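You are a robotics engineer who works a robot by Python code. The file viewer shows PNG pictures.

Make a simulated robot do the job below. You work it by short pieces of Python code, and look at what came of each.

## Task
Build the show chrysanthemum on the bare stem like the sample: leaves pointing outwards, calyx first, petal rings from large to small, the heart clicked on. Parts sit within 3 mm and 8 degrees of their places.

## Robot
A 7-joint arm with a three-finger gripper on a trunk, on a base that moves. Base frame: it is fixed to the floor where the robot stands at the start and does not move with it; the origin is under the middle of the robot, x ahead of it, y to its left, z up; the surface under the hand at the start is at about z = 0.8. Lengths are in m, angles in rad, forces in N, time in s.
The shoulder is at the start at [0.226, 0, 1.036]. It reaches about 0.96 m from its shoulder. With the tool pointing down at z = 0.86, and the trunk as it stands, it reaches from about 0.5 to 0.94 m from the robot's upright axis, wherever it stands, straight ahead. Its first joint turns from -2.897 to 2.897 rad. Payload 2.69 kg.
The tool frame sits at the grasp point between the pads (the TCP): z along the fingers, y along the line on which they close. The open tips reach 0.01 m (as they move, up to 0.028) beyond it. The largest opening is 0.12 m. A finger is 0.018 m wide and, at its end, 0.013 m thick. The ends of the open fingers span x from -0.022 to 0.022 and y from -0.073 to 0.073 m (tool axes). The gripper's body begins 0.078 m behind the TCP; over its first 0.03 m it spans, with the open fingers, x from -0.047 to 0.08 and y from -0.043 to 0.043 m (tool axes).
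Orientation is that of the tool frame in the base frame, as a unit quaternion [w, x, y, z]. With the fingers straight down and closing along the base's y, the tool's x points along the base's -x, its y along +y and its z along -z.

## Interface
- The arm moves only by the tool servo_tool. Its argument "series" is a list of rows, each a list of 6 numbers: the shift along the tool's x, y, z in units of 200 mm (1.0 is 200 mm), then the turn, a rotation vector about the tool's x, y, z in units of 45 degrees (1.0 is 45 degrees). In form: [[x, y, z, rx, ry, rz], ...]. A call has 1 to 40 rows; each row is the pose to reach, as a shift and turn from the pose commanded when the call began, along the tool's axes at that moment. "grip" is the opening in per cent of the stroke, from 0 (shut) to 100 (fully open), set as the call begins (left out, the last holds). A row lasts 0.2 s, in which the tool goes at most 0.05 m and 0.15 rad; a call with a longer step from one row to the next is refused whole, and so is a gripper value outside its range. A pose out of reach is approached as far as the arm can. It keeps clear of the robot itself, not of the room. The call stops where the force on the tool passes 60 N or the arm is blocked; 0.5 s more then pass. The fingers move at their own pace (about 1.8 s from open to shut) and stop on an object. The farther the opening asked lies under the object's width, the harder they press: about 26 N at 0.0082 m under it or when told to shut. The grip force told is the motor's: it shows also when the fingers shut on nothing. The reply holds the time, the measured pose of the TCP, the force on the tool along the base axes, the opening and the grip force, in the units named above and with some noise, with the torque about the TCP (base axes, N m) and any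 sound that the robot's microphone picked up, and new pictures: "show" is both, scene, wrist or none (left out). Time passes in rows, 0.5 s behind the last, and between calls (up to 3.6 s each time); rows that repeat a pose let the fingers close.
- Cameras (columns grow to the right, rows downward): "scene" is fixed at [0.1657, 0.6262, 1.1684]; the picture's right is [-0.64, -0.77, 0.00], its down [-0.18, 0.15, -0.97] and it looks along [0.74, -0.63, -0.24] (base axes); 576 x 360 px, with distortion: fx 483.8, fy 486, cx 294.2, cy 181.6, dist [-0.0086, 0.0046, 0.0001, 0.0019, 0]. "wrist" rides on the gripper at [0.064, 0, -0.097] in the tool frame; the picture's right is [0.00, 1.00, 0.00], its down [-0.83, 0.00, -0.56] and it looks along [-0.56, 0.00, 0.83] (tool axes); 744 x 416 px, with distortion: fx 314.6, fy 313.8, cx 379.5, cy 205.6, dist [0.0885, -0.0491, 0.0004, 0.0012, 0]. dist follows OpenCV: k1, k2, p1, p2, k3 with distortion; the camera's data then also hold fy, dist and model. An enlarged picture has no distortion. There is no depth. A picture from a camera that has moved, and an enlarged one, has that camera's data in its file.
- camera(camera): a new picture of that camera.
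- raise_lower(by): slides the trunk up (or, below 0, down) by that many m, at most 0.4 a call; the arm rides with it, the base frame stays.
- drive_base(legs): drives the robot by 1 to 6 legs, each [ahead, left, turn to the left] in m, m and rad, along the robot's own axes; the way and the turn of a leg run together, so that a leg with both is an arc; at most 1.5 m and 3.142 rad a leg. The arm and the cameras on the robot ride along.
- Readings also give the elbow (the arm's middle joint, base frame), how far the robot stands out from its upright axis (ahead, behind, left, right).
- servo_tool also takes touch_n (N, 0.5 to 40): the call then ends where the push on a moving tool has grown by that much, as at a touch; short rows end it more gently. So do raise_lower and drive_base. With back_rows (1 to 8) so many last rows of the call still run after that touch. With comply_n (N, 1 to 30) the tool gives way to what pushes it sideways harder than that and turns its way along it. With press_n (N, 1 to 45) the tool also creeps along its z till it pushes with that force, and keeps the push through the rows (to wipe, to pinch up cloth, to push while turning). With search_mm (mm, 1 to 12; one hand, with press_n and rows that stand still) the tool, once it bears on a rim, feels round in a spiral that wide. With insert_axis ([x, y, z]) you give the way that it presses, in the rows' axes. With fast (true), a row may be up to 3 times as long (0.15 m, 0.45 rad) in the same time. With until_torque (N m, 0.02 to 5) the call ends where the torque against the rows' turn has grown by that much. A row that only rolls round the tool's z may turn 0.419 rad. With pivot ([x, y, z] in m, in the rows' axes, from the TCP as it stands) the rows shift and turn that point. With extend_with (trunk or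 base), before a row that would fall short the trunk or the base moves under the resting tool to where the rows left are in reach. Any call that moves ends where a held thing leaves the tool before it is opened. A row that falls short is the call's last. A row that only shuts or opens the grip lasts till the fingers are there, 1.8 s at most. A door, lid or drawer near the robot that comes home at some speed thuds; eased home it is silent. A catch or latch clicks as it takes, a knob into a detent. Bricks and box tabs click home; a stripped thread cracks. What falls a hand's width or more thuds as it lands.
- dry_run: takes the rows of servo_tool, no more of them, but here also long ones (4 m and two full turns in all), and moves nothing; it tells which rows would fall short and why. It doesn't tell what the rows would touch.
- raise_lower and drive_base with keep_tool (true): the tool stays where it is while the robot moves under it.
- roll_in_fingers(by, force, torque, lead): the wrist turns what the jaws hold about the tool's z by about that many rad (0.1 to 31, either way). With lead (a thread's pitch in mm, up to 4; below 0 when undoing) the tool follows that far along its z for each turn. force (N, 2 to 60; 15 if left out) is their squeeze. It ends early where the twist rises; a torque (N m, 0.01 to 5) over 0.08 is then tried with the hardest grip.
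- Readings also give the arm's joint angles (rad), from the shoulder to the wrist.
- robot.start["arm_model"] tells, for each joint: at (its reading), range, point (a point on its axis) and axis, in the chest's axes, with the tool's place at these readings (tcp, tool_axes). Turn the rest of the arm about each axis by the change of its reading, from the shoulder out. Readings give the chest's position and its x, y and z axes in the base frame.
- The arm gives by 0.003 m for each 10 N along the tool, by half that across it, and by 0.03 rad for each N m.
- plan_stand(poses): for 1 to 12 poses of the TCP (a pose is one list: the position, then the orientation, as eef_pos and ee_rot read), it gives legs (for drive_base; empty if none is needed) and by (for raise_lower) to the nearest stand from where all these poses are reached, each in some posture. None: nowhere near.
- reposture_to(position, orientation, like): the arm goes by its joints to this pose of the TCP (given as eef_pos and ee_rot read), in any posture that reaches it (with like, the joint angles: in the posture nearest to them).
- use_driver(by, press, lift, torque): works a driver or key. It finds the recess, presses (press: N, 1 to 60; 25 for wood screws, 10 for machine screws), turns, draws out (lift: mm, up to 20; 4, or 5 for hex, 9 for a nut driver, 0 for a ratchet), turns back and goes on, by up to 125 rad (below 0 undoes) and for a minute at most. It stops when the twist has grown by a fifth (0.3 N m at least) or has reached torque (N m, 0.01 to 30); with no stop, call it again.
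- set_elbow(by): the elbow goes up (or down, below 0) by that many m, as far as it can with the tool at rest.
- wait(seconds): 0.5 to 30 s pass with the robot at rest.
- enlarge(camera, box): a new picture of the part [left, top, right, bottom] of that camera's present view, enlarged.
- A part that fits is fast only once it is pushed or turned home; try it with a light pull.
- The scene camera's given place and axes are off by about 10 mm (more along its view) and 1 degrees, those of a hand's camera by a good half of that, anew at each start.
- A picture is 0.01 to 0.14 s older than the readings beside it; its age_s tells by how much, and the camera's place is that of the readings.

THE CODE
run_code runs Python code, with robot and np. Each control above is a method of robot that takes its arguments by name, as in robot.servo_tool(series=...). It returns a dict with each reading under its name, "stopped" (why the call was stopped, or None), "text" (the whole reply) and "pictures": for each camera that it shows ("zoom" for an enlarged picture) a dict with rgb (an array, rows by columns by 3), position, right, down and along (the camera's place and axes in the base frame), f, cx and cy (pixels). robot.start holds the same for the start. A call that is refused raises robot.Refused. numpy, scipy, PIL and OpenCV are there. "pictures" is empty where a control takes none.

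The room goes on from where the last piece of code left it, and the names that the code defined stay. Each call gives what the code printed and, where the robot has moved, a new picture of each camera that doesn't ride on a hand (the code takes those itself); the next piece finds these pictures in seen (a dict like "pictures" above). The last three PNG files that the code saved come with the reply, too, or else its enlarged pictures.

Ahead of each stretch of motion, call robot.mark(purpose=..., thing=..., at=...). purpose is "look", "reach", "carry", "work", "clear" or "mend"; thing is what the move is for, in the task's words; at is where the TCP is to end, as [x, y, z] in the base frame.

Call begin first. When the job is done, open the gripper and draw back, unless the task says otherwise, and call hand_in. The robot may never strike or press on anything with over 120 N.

Request:
begin()

```text
The code runs in /workdir/runs/start0.
time_s: 0.0
eef_pos: [0.5149, 0.3193, 1.0339]
ee_rot: [0.0, 0.0, 1.0, 0.0]
contact_force: [-0.3, -0.9, -0.2]
moment: [0.02, -0.01, 0.03]
finger_gap: 0.1199
gripper_force: 0.1
joint angles: [-1.758, 1.737, 1.072, 1.85, -1.892, -1.991, -0.204]
elbow: [0.1904, 0.352, 1.1133]
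trunk travel left (down, up): [-0.613, 0.0]
robot x, y, heading: [-0.0003, 0.0039, 0.004]
stands out: [0.562, 0.306, 0.416, 0.306]
chest position: [0.1261, -0.0002, 1.0367]
chest axes: [[1.0, 0.0, 0.0], [0.0, 1.0, 0.0], [0.0, 0.0, 1.0]]
at 0 s; pictures: scene
```

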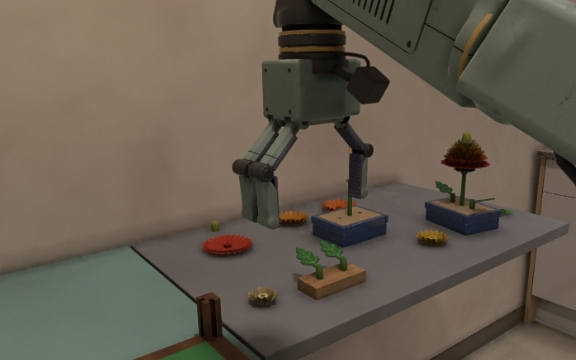

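```python
from PIL import Image
print(robot.start.keys())
print(robot.start['arm_model'])
for k,v in robot.start['pictures'].items(): print(k,{a:b for a,b in v.items() if a!='rgb'})
r=robot.camera(camera='wrist'); p=r['pictures']['wrist']; print({a:b for a,b in p.items() if a!='rgb'})
Image.fromarray(p['rgb']).save('w.png')
r=robot.enlarge(camera='scene',box=[180,150,400,320]); Image.fromarray(r['pictures']['zoom']['rgb']).save('a.png');print({a:b for a,b in r['pictures']['zoom'].items() if a!='rgb'})
r=robot.enlarge(camera='scene',box=[380,115,560,260]); Image.fromarray(r['pictures']['zoom']['rgb']).save('b.png')
```

```text
dict_keys(['stopped', 'text', 'time_s', 'eef_pos', 'ee_rot', 'contact_force', 'moment', 'finger_gap', 'gripper_force', 'joint angles', 'elbow', 'trunk travel left (down, up)', 'robot x, y, heading', 'stands out', 'chest position', 'chest axes', 'pictures', 'arm_model'])
{'at': [-1.75824, 1.7359, 1.07181, 1.85005, -1.89211, -1.9916, -0.20333], 'range': [[-2.86234, 2.86234], [-1.15192, 2.16421], [-2.56563, 2.56563], [0.03491, 2.56563], [-2.86234, 2.86234], [-2.00713, 2.00713], [-3.00197, 3.00197]], 'point': [[0.1, 0.0, 0.1], [0.1, 0.0, 0.0], [0.0802, 0.1047, 0.0178], [0.0648, 0.3519, 0.0758], [0.1701, 0.3644, 0.1331], [0.389, 0.3193, 0.233], [0.389, 0.3193, 0.163]], 'axis': [[0.0, 0.0, -1.0], [0.9825, 0.1863, 0.0], [-0.1837, 0.9691, 0.1644], [0.4432, 0.231, -0.8662], [0.8941, -0.1841, 0.4084], [-0.2018, -0.9794, 0.0002], [-0.0001, -0.0002, -1.0]], 'slides': [False, False, False, False, False, False, False], 'tcp': [0.3889, 0.3193, -0.0024], 'tool_axes': [[-1.0, -0.0002, 0.0001], [-0.0002, 1.0, -0.0002], [-0.0001, -0.0002, -1.0]]}
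scene {'position': array([0.1657, 0.6262, 1.1684]), 'right': array([-0.6437, -0.7653,  0.    ]), 'down': array([-0.1818,  0.1529, -0.9714]), 'along': array([ 0.7434, -0.6253, -0.2375]), 'f': 483.8, 'cx': 294.2, 'cy': 181.6, 'fy': 486.0, 'dist': array([-0.0086,  0.0046,  0.0001,  0.0019,  0.    ]), 'model': 'radial', 'age_s': 0.045}
wrist {'position': array([0.45  , 0.3185, 1.1296]), 'right': array([-0.0048,  1.    ,  0.0011]), 'down': array([0.8309, 0.0034, 0.5565]), 'along': array([ 0.5564,  0.0036, -0.8309]), 'f': 314.6, 'cx': 379.5, 'cy': 205.6, 'fy': 313.8, 'dist': array([ 0.0885, -0.0491,  0.0004,  0.0012,  0.    ]), 'model': 'radial', 'age_s': 0.056}
{'position': array([0.45  , 0.3185, 1.1296]), 'right': array([-0.0048,  1.    ,  0.0011]), 'down': array([0.8309, 0.0034, 0.5565]), 'along': array([ 0.5564,  0.0036, -0.8309]), 'f': 314.6, 'cx': 379.5, 'cy': 205.6, 'fy': 313.8, 'dist': array([ 0.0885, -0.0491,  0.0004,  0.0012,  0.    ]), 'model': 'radial', 'age_s': 0.056}
{'position': array([0.1657, 0.6262, 1.1684]), 'right': array([-0.6437, -0.7653,  0.    ]), 'down': array([-0.1818,  0.1529, -0.9714]), 'along': array([ 0.7434, -0.6253, -0.2375]), 'f': 1022.7, 'cx': 297.3, 'cy': 66.5, 'age_s': 0.045}
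at 0 s; pictures: w.png, a.png, b.png
```

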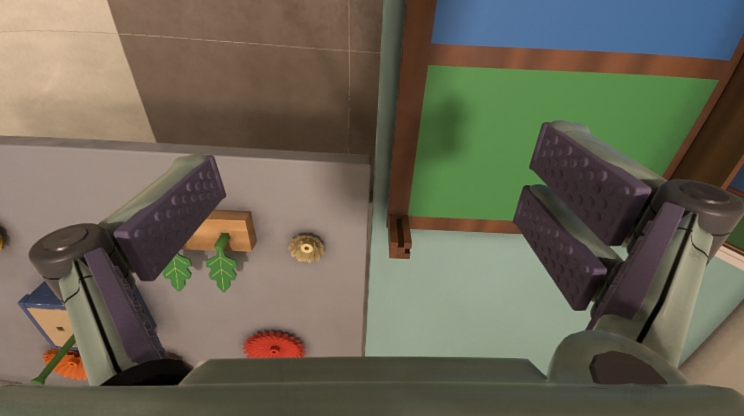

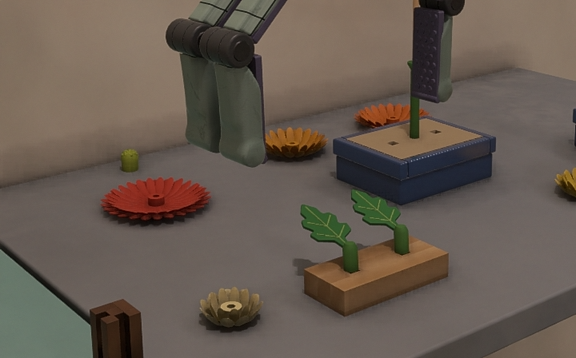

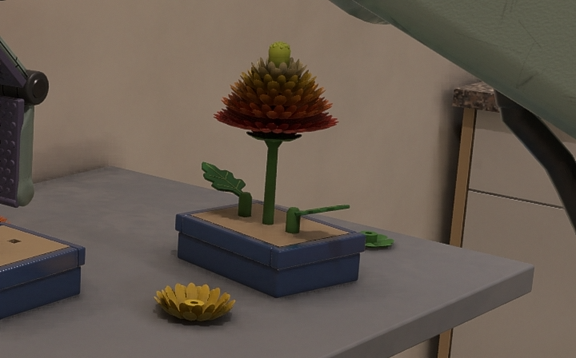

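```python
def zoom(cam,box,name=None):
    r=robot.enlarge(camera=cam,box=[int(b) for b in box]); p=r['pictures']['zoom']
    if name: Image.fromarray(p['rgb']).save(name)
    return p
def mosaic(ps,name,cols=2,s=1):
    ims=[Image.fromarray(p['rgb'] if isinstance(p,dict) else p) for p in ps]
    ims=[i.resize((int(i.width*s),int(i.height*s)),Image.LANCZOS) for i in ims]
    w=max(i.width for i in ims);h=max(i.height for i in ims)
    rows=(len(ims)+cols-1)//cols
    M=Image.new('RGB',(w*cols,h*rows))
    for k,i in enumerate(ims): M.paste(i,((k%cols)*w,(k//cols)*h))
    M.save(name)
Z={}
Z['s_top']=zoom('scene',[420,125,516,185]);Z['s_bot']=zoom('scene',[420,175,516,235])
Z['pot']=zoom('scene',[302,190,398,250]);Z['leaf']=zoom('scene',[280,238,376,298])
mosaic([Z[k] for k in ['s_top','s_bot','pot','leaf']],'a.png',s=1.4)
Z['red']=zoom('scene',[180,205,276,265]);Z['or']=zoom('scene',[265,180,361,240])
Z['cream']=zoom('scene',[220,265,316,325]);Z['yel']=zoom('scene',[390,205,486,265])
mosaic([Z[k] for k in ['red','or','cream','yel']],'b.png',s=1.4)
Z['wl']=zoom('wrist',[150,200,330,301]);Z['wp']=zoom('wrist',[0,280,180,381]);Z['wr']=zoom('wrist',[210,310,334,379]);Z['wc']=zoom('wrist',[245,215,369,284])
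mosaic([Z[k] for k in ['wl','wp','wr','wc']],'c.png',s=1.1)
```

```text
at 0 s; pictures: a.png, b.png, c.png
```

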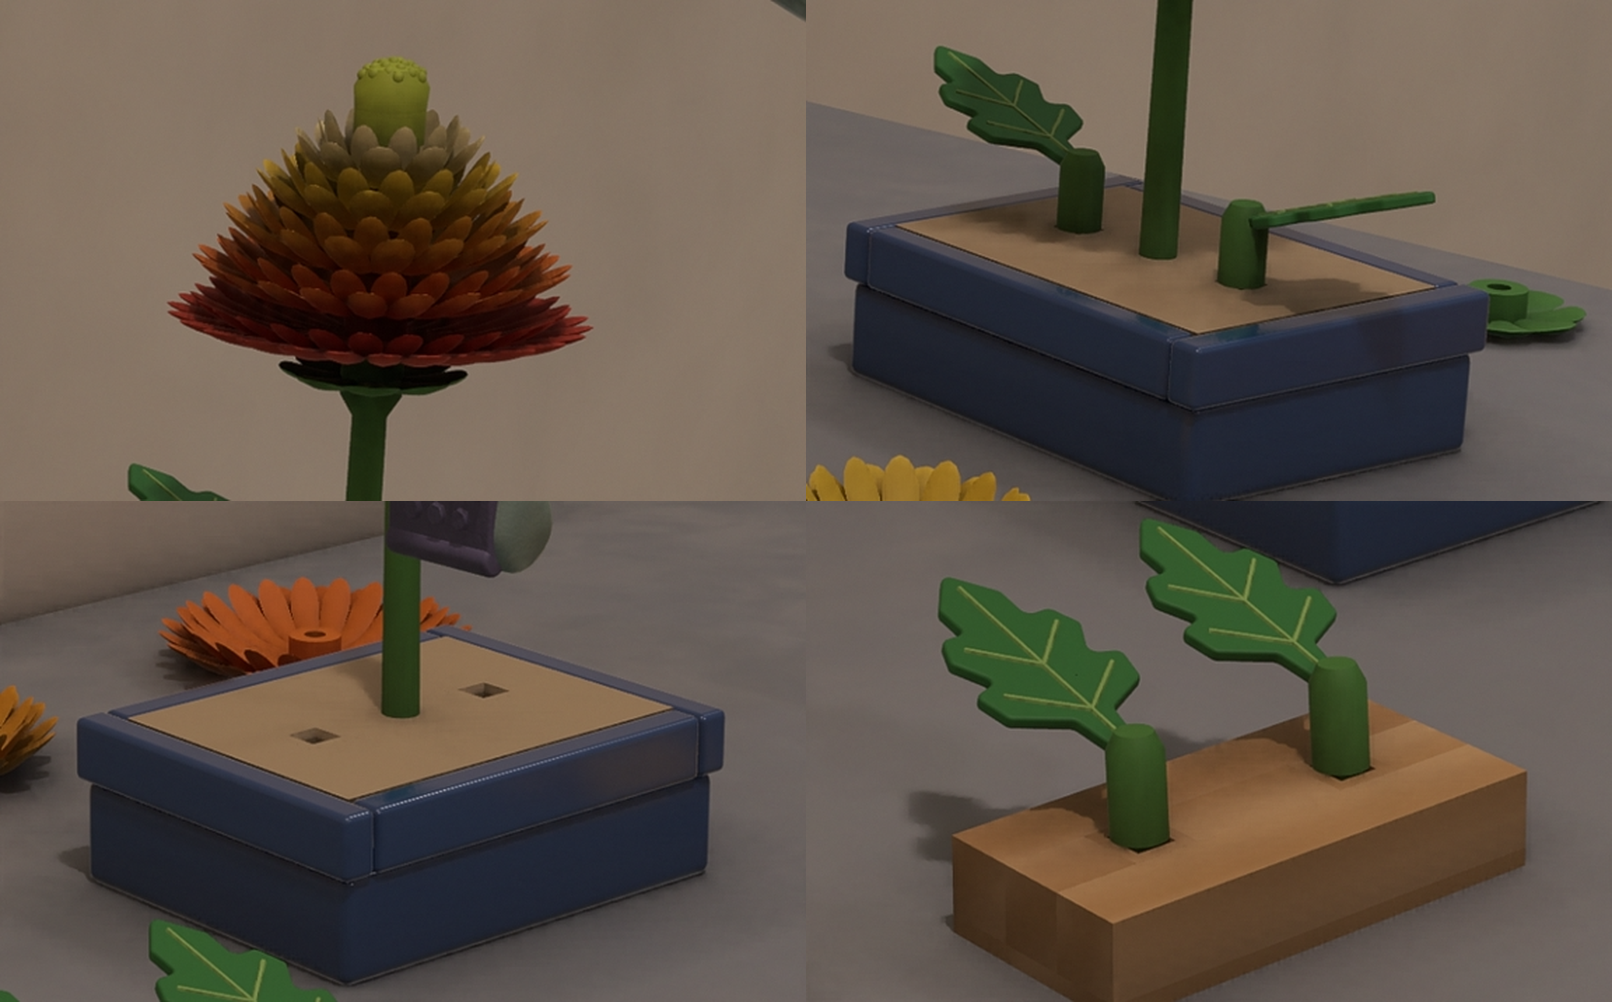

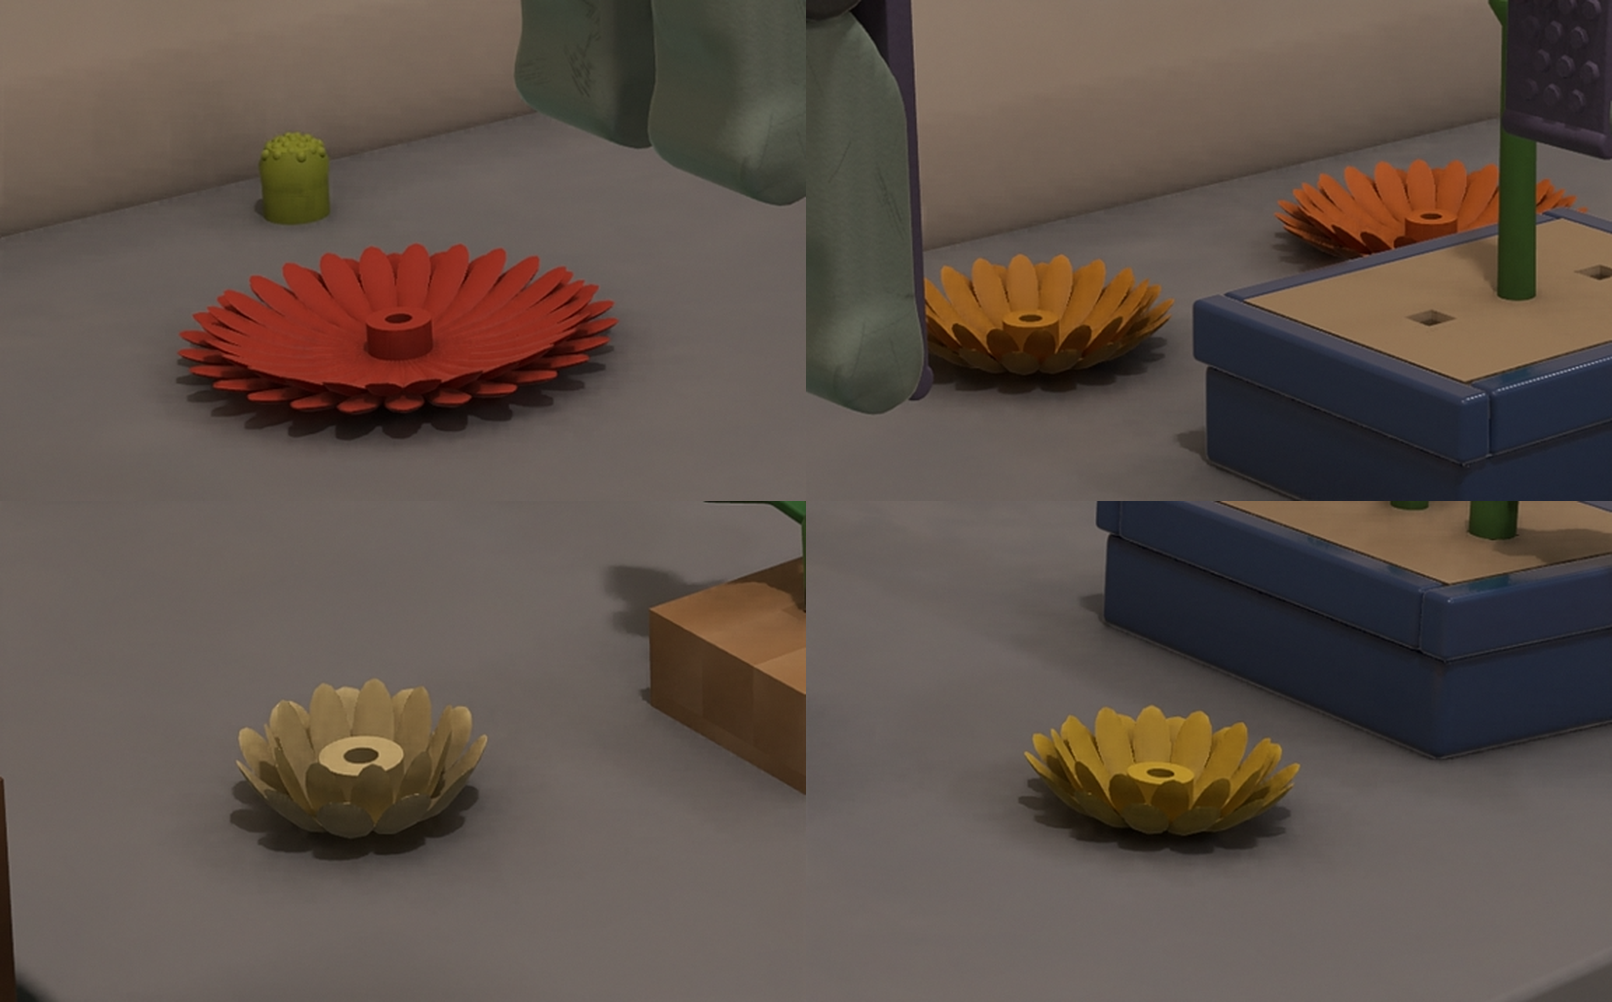

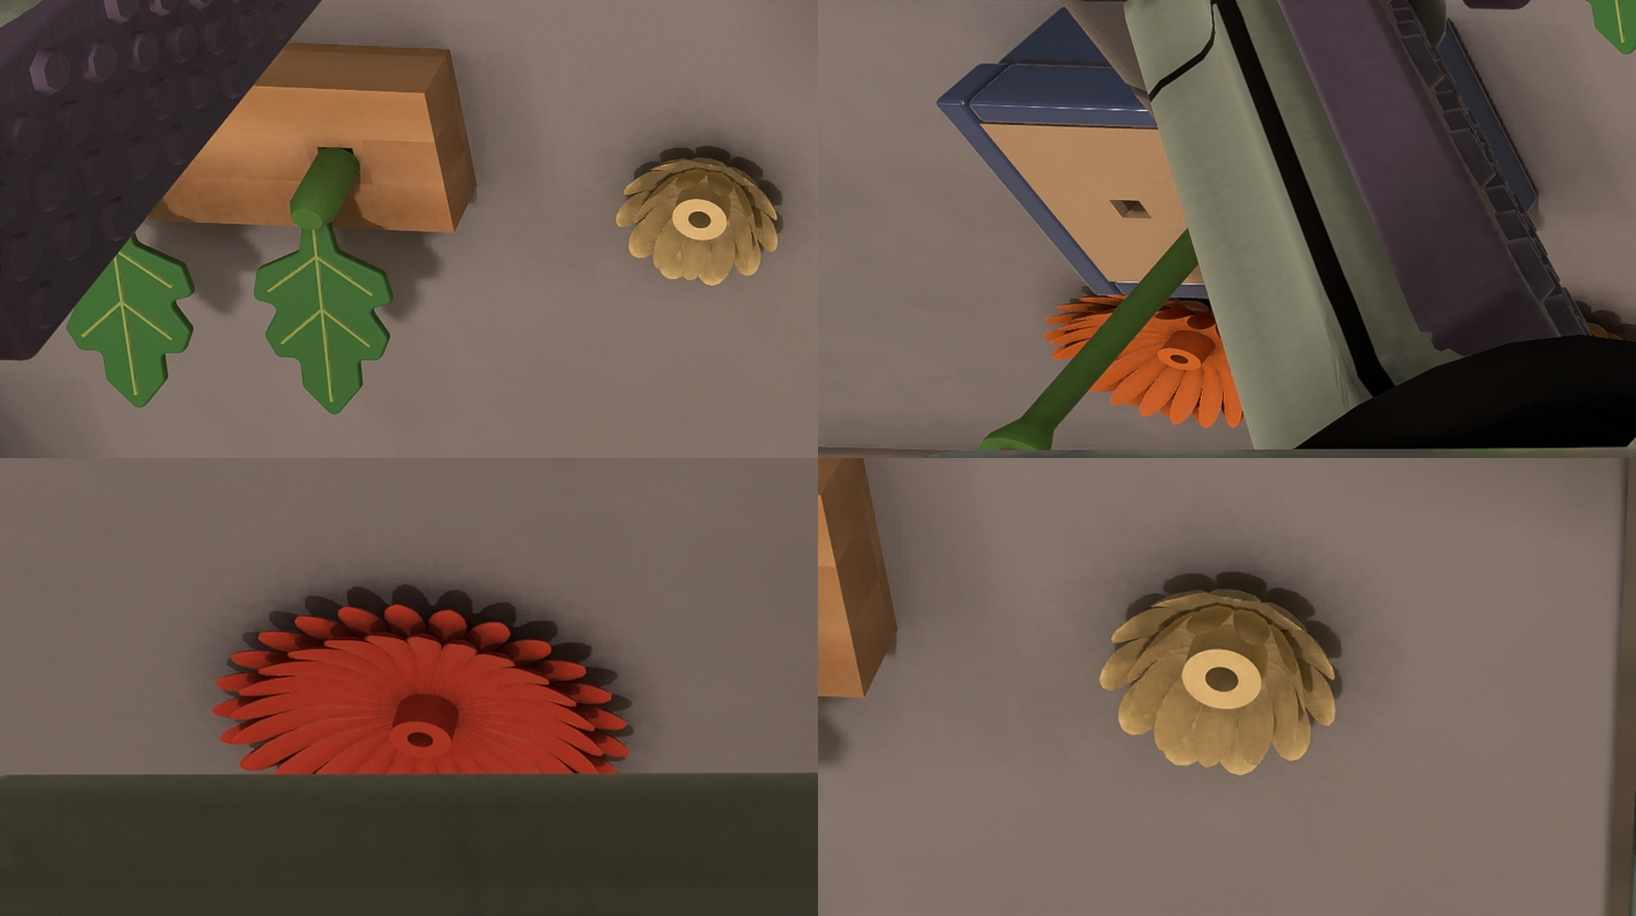

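```python
import cv2
from scipy.spatial.transform import Rotation as Rot
np.set_printoptions(precision=4,suppress=True,linewidth=160)
def ray(p,u,v):
    if 'dist' in p:
        K=np.array([[p['f'],0,p['cx']],[0,p['fy'],p['cy']],[0,0,1]])
        x,y=cv2.undistortPoints(np.array([[[u,v]]],float),K,np.array(p['dist'],float))[0,0]
    else:
        x=(u-p['cx'])/p['f'];y=(v-p['cy'])/p.get('fy',p['f'])
    d=x*np.array(p['right'])+y*np.array(p['down'])+np.array(p['along'])
    return np.array(p['position']),d/np.linalg.norm(d)
def onz(p,u,v,z):
    o,d=ray(p,u,v);return o+d*(z-o[2])/d[2]
def tri(*rs):
    A=np.zeros((3,3));b=np.zeros(3)
    for o,d in rs:
        M=np.eye(3)-np.outer(d,d);A+=M;b+=M@o
    X=np.linalg.solve(A,b)
    return X,[round(float(np.linalg.norm(np.cross(X-o,d))),4) for o,d in rs]
def proj(p,X):
    X=np.atleast_2d(X)-p['position']
    c=np.stack([X@p['right'],X@p['down'],X@p['along']],1)
    if 'dist' in p:
        K=np.array([[p['f'],0,p['cx']],[0,p['fy'],p['cy']],[0,0,1]])
        return cv2.projectPoints(c,np.zeros(3),np.zeros(3),K,np.array(p['dist'],float))[0].reshape(-1,2).squeeze()
    return np.stack([c[:,0]/c[:,2]*p['f']+p['cx'],c[:,1]/c[:,2]*p['f']+p['cy']],1).squeeze()
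def ms(k,u,v): return ray(Z[k],(u%806)/1.4,(v%501)/1.4)
def mw(k,u,v): return ray(Z[k],(u%818)/1.1,(v%458)/1.1)
for k in Z: print(k,Z[k]['rgb'].shape,Z[k]['f'],Z[k]['cx'],Z[k]['cy'])
print('cream',tri(ms('cream',361,756),mw('wc',1221,679)))
print('red',tri(ms('red',399,318),mw('wr',420,739)))
print('leafA top',tri(ms('leaf',1135,732),mw('wl',307,217)))
print('orange',tri(ms('or',1431,216),mw('wp',1180,359)))
print('holeR',tri(ms('pot',484,690),mw('wp',1130,209)))
print('block corner',tri(ms('leaf',1114,923),mw('wl',424,93)))
print('block corner2',tri(ms('leaf',953,834),mw('wl',454,232)))
print('block corner2 low',tri(ms('leaf',955,930),mw('wl',476,189)))
def oz(r,z): o,d=r; return o+d*(z-o[2])/d[2]
for n,r in dict(heart=ms('red',296,215),amber=ms('or',1031,318),yel=ms('yel',1160,773),calyx=ms('s_bot',1500,287)).items(): print(n,oz(r,0.8),oz(r,0.812))
for n,r in dict(stem=ms('pot',401,713),hl=ms('pot',314,736),hr=ms('pot',484,690),sstem=ms('s_bot',1157,254)).items(): print(n,oz(r,0.84),oz(r,0.85))
```

```text
s_top (358, 576, 3) 2901.5 -753.4 338.0
s_bot (358, 576, 3) 2901.5 -753.4 39.5
pot (358, 576, 3) 2901.5 -46.3 -50.1
leaf (358, 576, 3) 2901.5 85.7 -336.7
red (358, 576, 3) 2895.4 685.1 -139.3
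or (358, 576, 3) 2901.5 175.3 9.3
cream (358, 576, 3) 2893.5 445.1 -496.7
yel (358, 576, 3) 2901.5 -573.7 -139.7
wl (417, 744, 3) 1307.2 937.1 23.1
wp (417, 744, 3) 1250.0 1510.0 -283.2
wr (417, 744, 3) 1933.1 1017.0 -627.0
wc (417, 744, 3) 1904.7 805.6 -56.3
cream (array([0.7193, 0.2258, 0.8231]), [0.002, 0.002])
red (array([0.9433, 0.1471, 0.8239]), [0.0019, 0.0019])
leafA top (array([0.6879, 0.1384, 0.8581]), [0.0023, 0.0023])
orange (array([ 0.9533, -0.1748,  0.8358]), [0.0029, 0.0029])
holeR (array([ 0.8193, -0.0978,  0.866 ]), [0.0031, 0.0031])
block corner (array([0.6658, 0.1642, 0.8354]), [0.0027, 0.0027])
block corner2 (array([0.7126, 0.1622, 0.8358]), [0.0023, 0.0023])
block corner2 low (array([0.7147, 0.1606, 0.8148]), [0.0029, 0.0029])
heart [1.0767 0.0944 0.8   ] [1.0471 0.1118 0.812 ]
amber [ 1.0356 -0.0977  0.8   ] [ 1.0072 -0.0741  0.812 ]
yel [ 0.7343 -0.2446  0.8   ] [ 0.7157 -0.2163  0.812 ]
calyx [ 0.7391 -0.5637  0.8   ] [ 0.7204 -0.5249  0.812 ]
stem [ 0.8731 -0.1302  0.84  ] [ 0.8516 -0.1072  0.85  ]
hl [ 0.8741 -0.0986  0.84  ] [ 0.8525 -0.0765  0.85  ]
hr [ 0.8728 -0.1622  0.84  ] [ 0.8513 -0.1382  0.85  ]
sstem [ 0.7553 -0.3908  0.84  ] [ 0.7374 -0.3599  0.85  ]
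at 0 s; pictures: none, as the robot has not moved
```

```python
R0=np.diag([-1.,1,-1])
def q2R(q): return Rot.from_quat([q[1],q[2],q[3],q[0]]).as_matrix()
def R2q(R):
    q=Rot.from_matrix(R).as_quat(); return [q[3],q[0],q[1],q[2]]
def Rz(a): return Rot.from_euler('z',a,degrees=True).as_matrix()
def Ry(a): return Rot.from_euler('y',a,degrees=True).as_matrix()
def Rx(a): return Rot.from_euler('x',a,degrees=True).as_matrix()
def ori(yaw,lean=0): return Rz(yaw)@Ry(lean)@R0   # lean>0: top leans away from camera side
def P(p,R): return [float(x) for x in list(p)+R2q(R)]
r=robot.camera(camera='wrist');print(r['text'],r.keys())
poses=[P([1.04,0.11,0.84],ori(0)),P([0.98,-0.05,0.84],ori(0)),P([0.94,0.15,0.84],ori(0)),P([0.71,-0.5,0.84],ori(-30)),P([0.72,0.226,0.84],ori(0)),P([0.70,-0.19,0.84],ori(0)),P([0.82,-0.07,1.06],ori(0)),P([0.72,0.14,0.88],ori(0,25)),P([0.82,0.0,0.9],ori(90,25)),P([0.82,-0.14,0.9],ori(-90,25))]
print(robot.plan_stand(poses=poses)['text'])
AM=robot.start['arm_model']
def fk(q):
    Rm=np.eye(3);t=np.zeros(3);pts=[]
    for i in range(7):
        a=np.array(AM['axis'][i]);a/=np.linalg.norm(a);p=np.array(AM['point'][i])
        pts.append(Rm@p+t)
        Ri=Rot.from_rotvec(a*(q[i]-AM['at'][i])).as_matrix()
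        t=Rm@(p-Ri@p)+t;Rm=Rm@Ri
    return Rm@np.array(AM['tcp'])+t,Rm@np.array(AM['tool_axes']).T,pts
from scipy.optimize import least_squares
rng_=np.array(AM['range'])
def ik(p,R,q0,chest):
    def f(q):
        a,B,_=fk(q);return np.r_[(a+chest-p)*10,Rot.from_matrix(B@R.T).as_rotvec(),0.01*(q-q0)]
    s=least_squares(f,np.clip(q0,rng_[:,0]+1e-4,rng_[:,1]-1e-4),bounds=(rng_[:,0],rng_[:,1]));return s.x,np.linalg.norm(s.fun[:6])
ch=np.array([0.126+0.16,-0.04,1.0367]);q=np.array(AM['at'])
for n,p,R in [('leaf',[0.72,0.14,0.88],ori(0,25)),('leafup',[0.72,0.14,0.95],ori(0,25)),('L',[0.82,0,0.9],ori(90,25)),('leaf',[0.72,0.09,0.88],ori(0,25)),('R',[0.82,-0.14,0.9],ori(-90,25)),('cal',[0.71,-0.5,0.84],ori(-45)),('top',[0.82,-0.07,1.06],ori(0)),('heart',[1.04,0.11,0.84],ori(0))]:
    q,e=ik(np.array(p),R,q,ch);print(n,q,round(e,4),fk(q)[2][3]+ch)
a=zoom('wrist',[170,215,270,300],'a.png')
b=zoom('scene',[290,238,354,284],'b.png')
```

```text
taken dict_keys(['stopped', 'text', 'taken', 'pictures'])
legs: [[0.225, 0.0, 0.0]]
by: 0.0
leaf [-1.3536  1.6436  1.4751  1.9124 -1.9232 -1.999  -0.6283] 0.0001 [0.4976 0.3028 1.0662]
leafup [-1.3589  1.8189  1.4238  1.863  -2.0897 -2.0071 -0.592 ] 0.0 [0.4932 0.2926 1.1301]
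L [-1.3065  1.9216  1.6057  1.9503 -2.2709 -1.178  -2.0764] 0.0002 [0.5084 0.2775 1.1593]
leaf [-1.2887  1.8473  1.6038  1.9725 -2.0831 -1.7792 -0.6724] 0.0002 [0.5163 0.2831 1.1339]
R [-0.5213  1.9019  1.6159  1.8722 -1.7675 -1.856   0.2569] 0.0001 [0.6992 0.0992 1.1522]
cal [ 0.1824  1.7278  1.6333  1.5486 -1.7295 -1.5125 -0.9359] 0.0001 [ 0.7296 -0.1392  1.0908]
top [-0.8812  1.8652  1.1136  1.7869 -1.9816 -1.9289 -1.05  ] 0.0001 [0.6267 0.2021 1.1561]
heart [-0.7022  1.607   1.5153  0.9535 -1.5682 -1.6368 -0.2522] 0.0002 [0.6833 0.1654 1.0517]
at 0 s; pictures: scene, a.png, b.png
```

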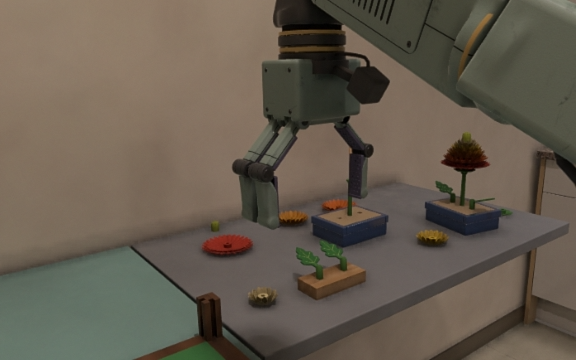

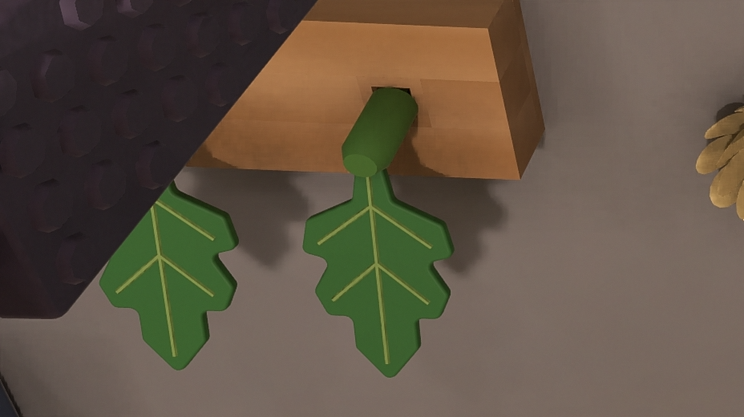

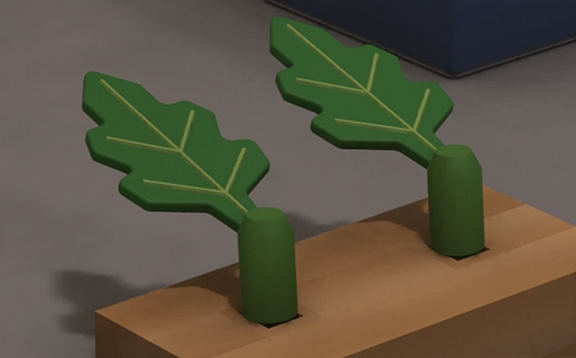

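```python
Z['la']=a;Z['lb']=b
pairs=dict(pegtop=((361,165),(264,213)),v1=((371,207),(226,193)),v2=((377,264),(180,151)),vend=((387,362),(103,81)),v1R=((431,247),(144,181)),v1L=((318,244),(244,149)),v2R=((429,303),(107,137)),v2L=((333,301),(193,111)),tip=((390,377),(87,71)),bc=((520,179),(96,313)),
 Bv2=((159,255),(368,92)),Bvend=((174,356),(288,25)),Bv1R=((213,239),(335,120)),Bv2R=((213,296),(297,79)),Bv2L=((117,292),(377,54)))
LF={}
for k,(pa,pb) in pairs.items():
    X,e=tri(ray(a,*pa),ray(b,*pb));LF[k]=X;print(k,X,(X-LF['pegtop'])*1000,e)
pts=np.array([LF[k] for k in ['v1','v2','vend','v1R','v1L','v2R','v2L']]);c=pts.mean(0);n=np.linalg.svd(pts-c)[2][2];print(n,np.degrees(np.arccos(abs(n[2]))))
def onpl(r,c,n): o,d=r;return o+d*((c-o)@n)/(d@n)
ref=onz(a,361,165,LF['pegtop'][2])
for uv in [(381,176),(390,200),(442,223),(451,253),(431,263),(448,293),(438,318),(417,320),(414,351),(390,377),(358,348),(354,317),(329,314),(315,290),(324,258),(302,248),(306,220),(352,199),(356,177)]:
    print(uv,(onpl(ray(a,*uv),c,n)-ref)*1000)
W0=robot.start['pictures']['wrist']
for uv in [(0,143),(368,163),(365,355),(383,0),(374,200),(400,230)]: print(uv,onz(W0,*uv,0.81))
```

```text
pegtop [0.688  0.1386 0.8586] [0. 0. 0.] [0.0024, 0.0024]
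v1 [0.701  0.1373 0.8585] [12.9565 -1.3025 -0.1462] [0.0025, 0.0025]
v2 [0.715  0.1372 0.8632] [26.9272 -1.4622  4.5839] [0.0022, 0.0022]
vend [0.7403 0.1362 0.8708] [52.2469 -2.4584 12.2083] [0.0019, 0.0019]
v1R [0.7114 0.1502 0.8613] [23.3075 11.5108  2.6393] [0.0021, 0.0021]
v1L [0.7101 0.1238 0.8616] [ 22.0585 -14.8499   2.9318] [0.0023, 0.0023]
v2R [0.725  0.1482 0.8661] [36.9854  9.5992  7.4917] [0.002, 0.002]
v2L [0.7241 0.1255 0.8662] [ 36.0813 -13.1774   7.605 ] [0.0023, 0.0023]
tip [0.7452 0.1361 0.8714] [57.1998 -2.5875 12.8265] [0.0016, 0.0016]
bc [0.7134 0.1617 0.8349] [ 25.3224  23.0684 -23.7597] [0.0025, 0.0025]
Bv2 [0.7107 0.0875 0.8646] [ 22.6827 -51.1643   5.9886] [0.0026, 0.0026]
Bvend [0.7365 0.0865 0.8723] [ 48.4607 -52.1136  13.7112] [0.0023, 0.0023]
Bv1R [0.7076 0.1002 0.8625] [ 19.5453 -38.4665   3.9006] [0.0025, 0.0025]
Bv2R [0.7216 0.098  0.8671] [ 33.5817 -40.6775   8.4616] [0.0025, 0.0025]
Bv2L [0.7195 0.0763 0.8679] [ 31.4392 -62.355    9.303 ] [0.0026, 0.0026]
[-0.3033  0.0212  0.9527] 17.702118074547307
(381, 176) [ 5.1497  2.3918 -2.0083]
(390, 200) [10.9652  3.6742 -0.1852]
(442, 223) [16.725  14.9756  1.3973]
(451, 253) [24.1392 16.1471  3.7319]
(431, 263) [26.5547 11.1608  4.612 ]
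(448, 293) [34.1122 14.2004  6.9507]
(438, 318) [40.3956 11.0475  9.0215]
(417, 320) [40.8288  6.0191  9.2714]
(414, 351) [48.7415  4.2717 11.8297]
(390, 377) [55.3699 -2.3409 14.0873]
(358, 348) [47.7633 -8.9185 11.8117]
(354, 317) [39.8438 -8.744   9.2863]
(329, 314) [ 38.9958 -14.5218   9.1448]
(315, 290) [ 32.9042 -16.9143   7.2585]
(324, 258) [ 24.9646 -13.6308   4.6574]
(302, 248) [ 22.4236 -18.3756   3.9539]
(306, 220) [ 15.5722 -16.4115   1.7287]
(352, 199) [10.6095 -5.0528 -0.1042]
(356, 177) [ 5.3177 -3.3798 -1.8264]
(0, 143) [ 0.5857 -0.0815  0.81  ]
(368, 163) [0.6065 0.3067 0.81  ]
(365, 355) [0.9795 0.2959 0.81  ]
(383, 0) [0.4571 0.3217 0.81  ]
(374, 200) [0.6559 0.3132 0.81  ]
(400, 230) [0.7018 0.3465 0.81  ]
at 0 s; pictures: none, as the robot has not moved
```

```python
LOG=[]
def st(r,full=False):
    global last
    last=r;LOG.append({k:v for k,v in r.items() if k!='pictures'})
    if full: print(r['text'])
    else: print('t',r['time_s'],'pos',r['eef_pos'],'rv',np.degrees(Rot.from_matrix(q2R(r['ee_rot'])@R0.T).as_rotvec()).round(2),'F',r['contact_force'],'M',r['moment'],'gap',r['finger_gap'],'gf',r['gripper_force'],'stop',r['stopped'],{k:v for k,v in r.items() if 'sound' in k})
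    return r
VIEW={}
VIEW['v0']=dict(p=np.array(robot.start['eef_pos']),R=q2R(robot.start['ee_rot']),w=W0)
def snap(name,fn='w.png'):
    p=robot.camera(camera='wrist')['pictures']['wrist']
    VIEW[name]=dict(p=np.array(last['eef_pos']),R=q2R(last['ee_rot']),w=p)
    if fn: Image.fromarray(p['rgb']).resize((1488,832),Image.LANCZOS).save(fn)
    return p
robot.mark(purpose='reach',thing='leaf',at=[0.72,0.137,0.885])
r=st(robot.drive_base(legs=[[0.18,-0.06,0]]),True)
p=snap('v1')
for k,v in VIEW.items():
    w=v['w'];print(k,v['R'].T@(w['position']-v['p']),v['R'].T@w['right'],v['R'].T@w['along'])
Z['pin']=zoom('scene',[310,140,406,230],'a.png')
```

```text
time_s: 1.8
eef_pos: [0.6927, 0.2608, 1.0344]
ee_rot: [0.0, 0.0, 1.0, 0.0]
contact_force: [1.0, 0.1, 0.7]
moment: [0.02, 0.04, -0.01]
finger_gap: 0.1199
gripper_force: 0.1
joint angles: [-1.758, 1.737, 1.072, 1.85, -1.892, -1.991, -0.204]
elbow: [0.3691, 0.2939, 1.1139]
trunk travel left (down, up): [-0.613, 0.0]
robot x, y, heading: [0.1772, -0.0626, -0.004]
stands out: [0.562, 0.306, 0.416, 0.306]
chest position: [0.3047, -0.0591, 1.0356]
chest axes: [[1.0, 0.0016, -0.0005], [-0.0016, 1.0, 0.0001], [0.0005, -0.0001, 1.0]]
v0 [ 0.0649 -0.0008 -0.0957] [ 0.0048  1.     -0.0011] [-0.5564  0.0036  0.8309]
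v1 [ 0.0628 -0.0012 -0.0949] [ 0.0055  1.     -0.0005] [-0.5564  0.0035  0.8309]
at 2 s; pictures: scene, w.png, a.png
```

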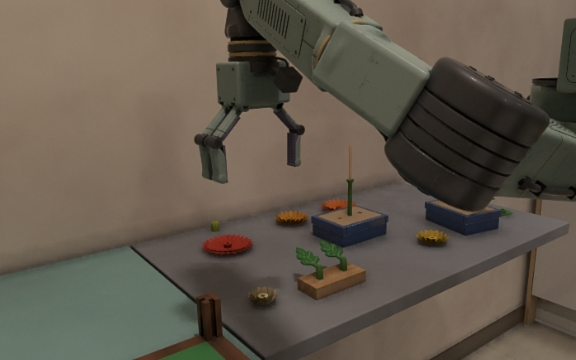

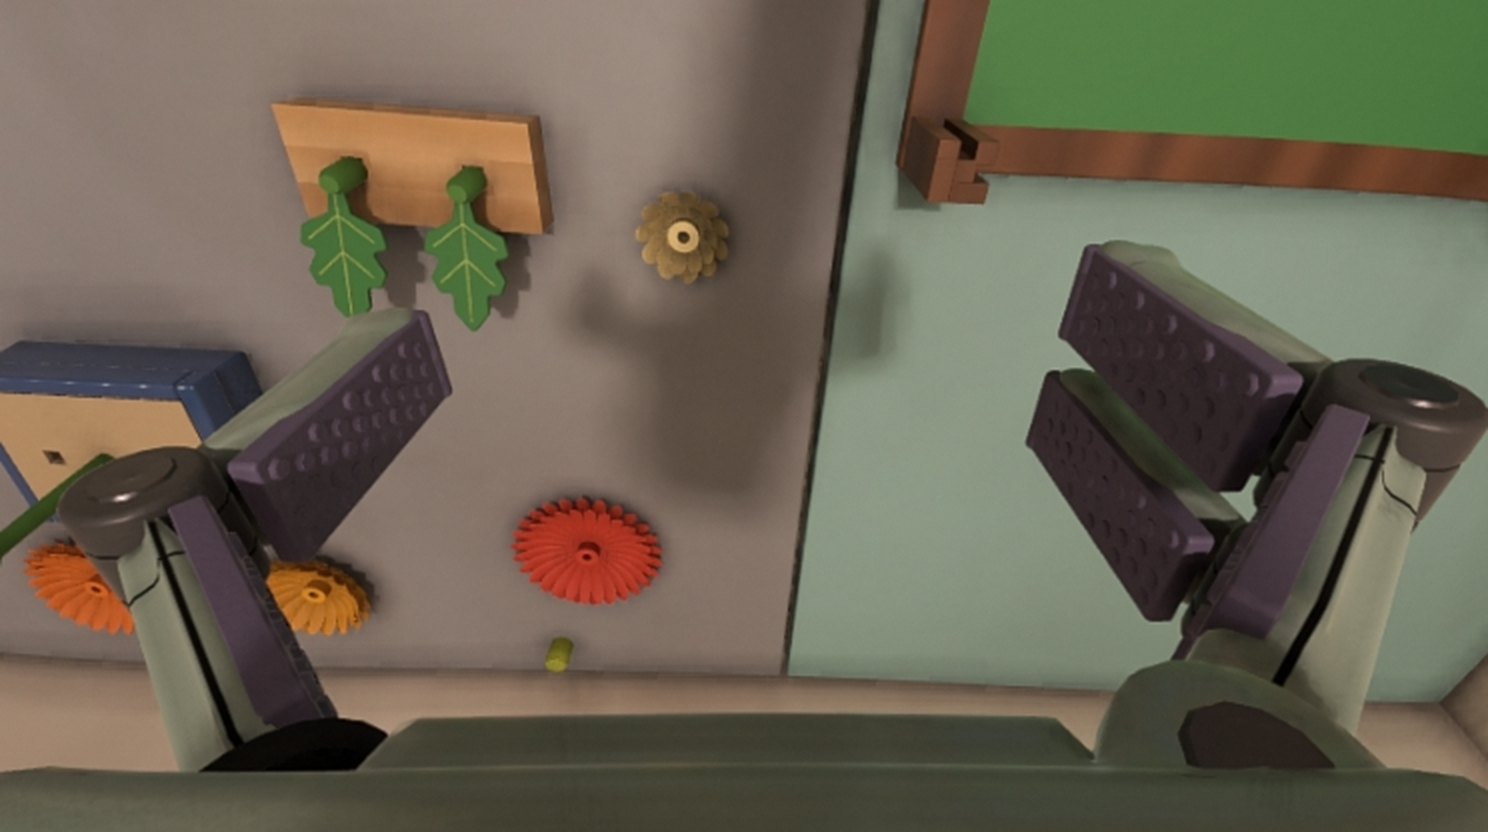

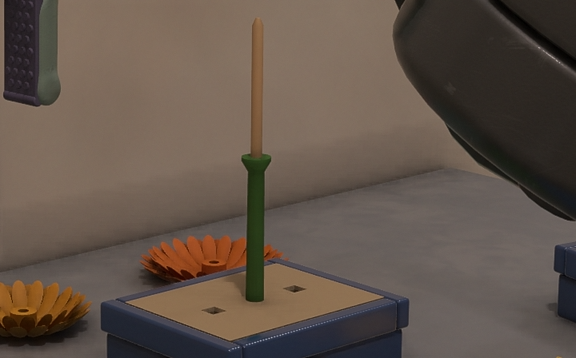

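```python
for i in range(3):
    p=robot.camera(camera='wrist')['pictures']['wrist'];print(p['position'],p['right'],p['along'],p['age_s'])
def zc(cam,X,half=None):
    # zoom centred on a 3D point or pixel
    base=robot.camera(camera=cam)['pictures'][cam]
    uv=proj(base,np.array(X,float)) if len(X)==3 else np.array(X,float)
    H,W=base['rgb'].shape[:2]
    hw=half or W/12;hh=hw*H/W
    u=np.clip(uv[0],hw,W-hw);v=np.clip(uv[1],hh,H-hh)
    return zoom(cam,[round(u-hw),round(v-hh),round(u+hw),round(v+hh)])
V1=[zc('wrist',uv) for uv in [(185,85),(245,85),(200,132),(342,118),(293,275),(62,228),(160,298),(280,327)]]
mosaic(V1[:4],'a.png');mosaic(V1[4:],'b.png')
S1=[zc('scene',uv) for uv in [(350,165),(350,205)]]
mosaic(S1,'c.png',s=1.4)
```

```text
[0.6299 0.2596 1.1293] [-0.0055  1.      0.0005] [ 0.5564  0.0035 -0.8309] 0.05
[0.6299 0.2596 1.1293] [-0.0055  1.      0.0005] [ 0.5564  0.0035 -0.8309] 0.05
[0.6299 0.2596 1.1293] [-0.0055  1.      0.0005] [ 0.5564  0.0035 -0.8309] 0.05
at 2 s; pictures: a.png, b.png, c.png
```

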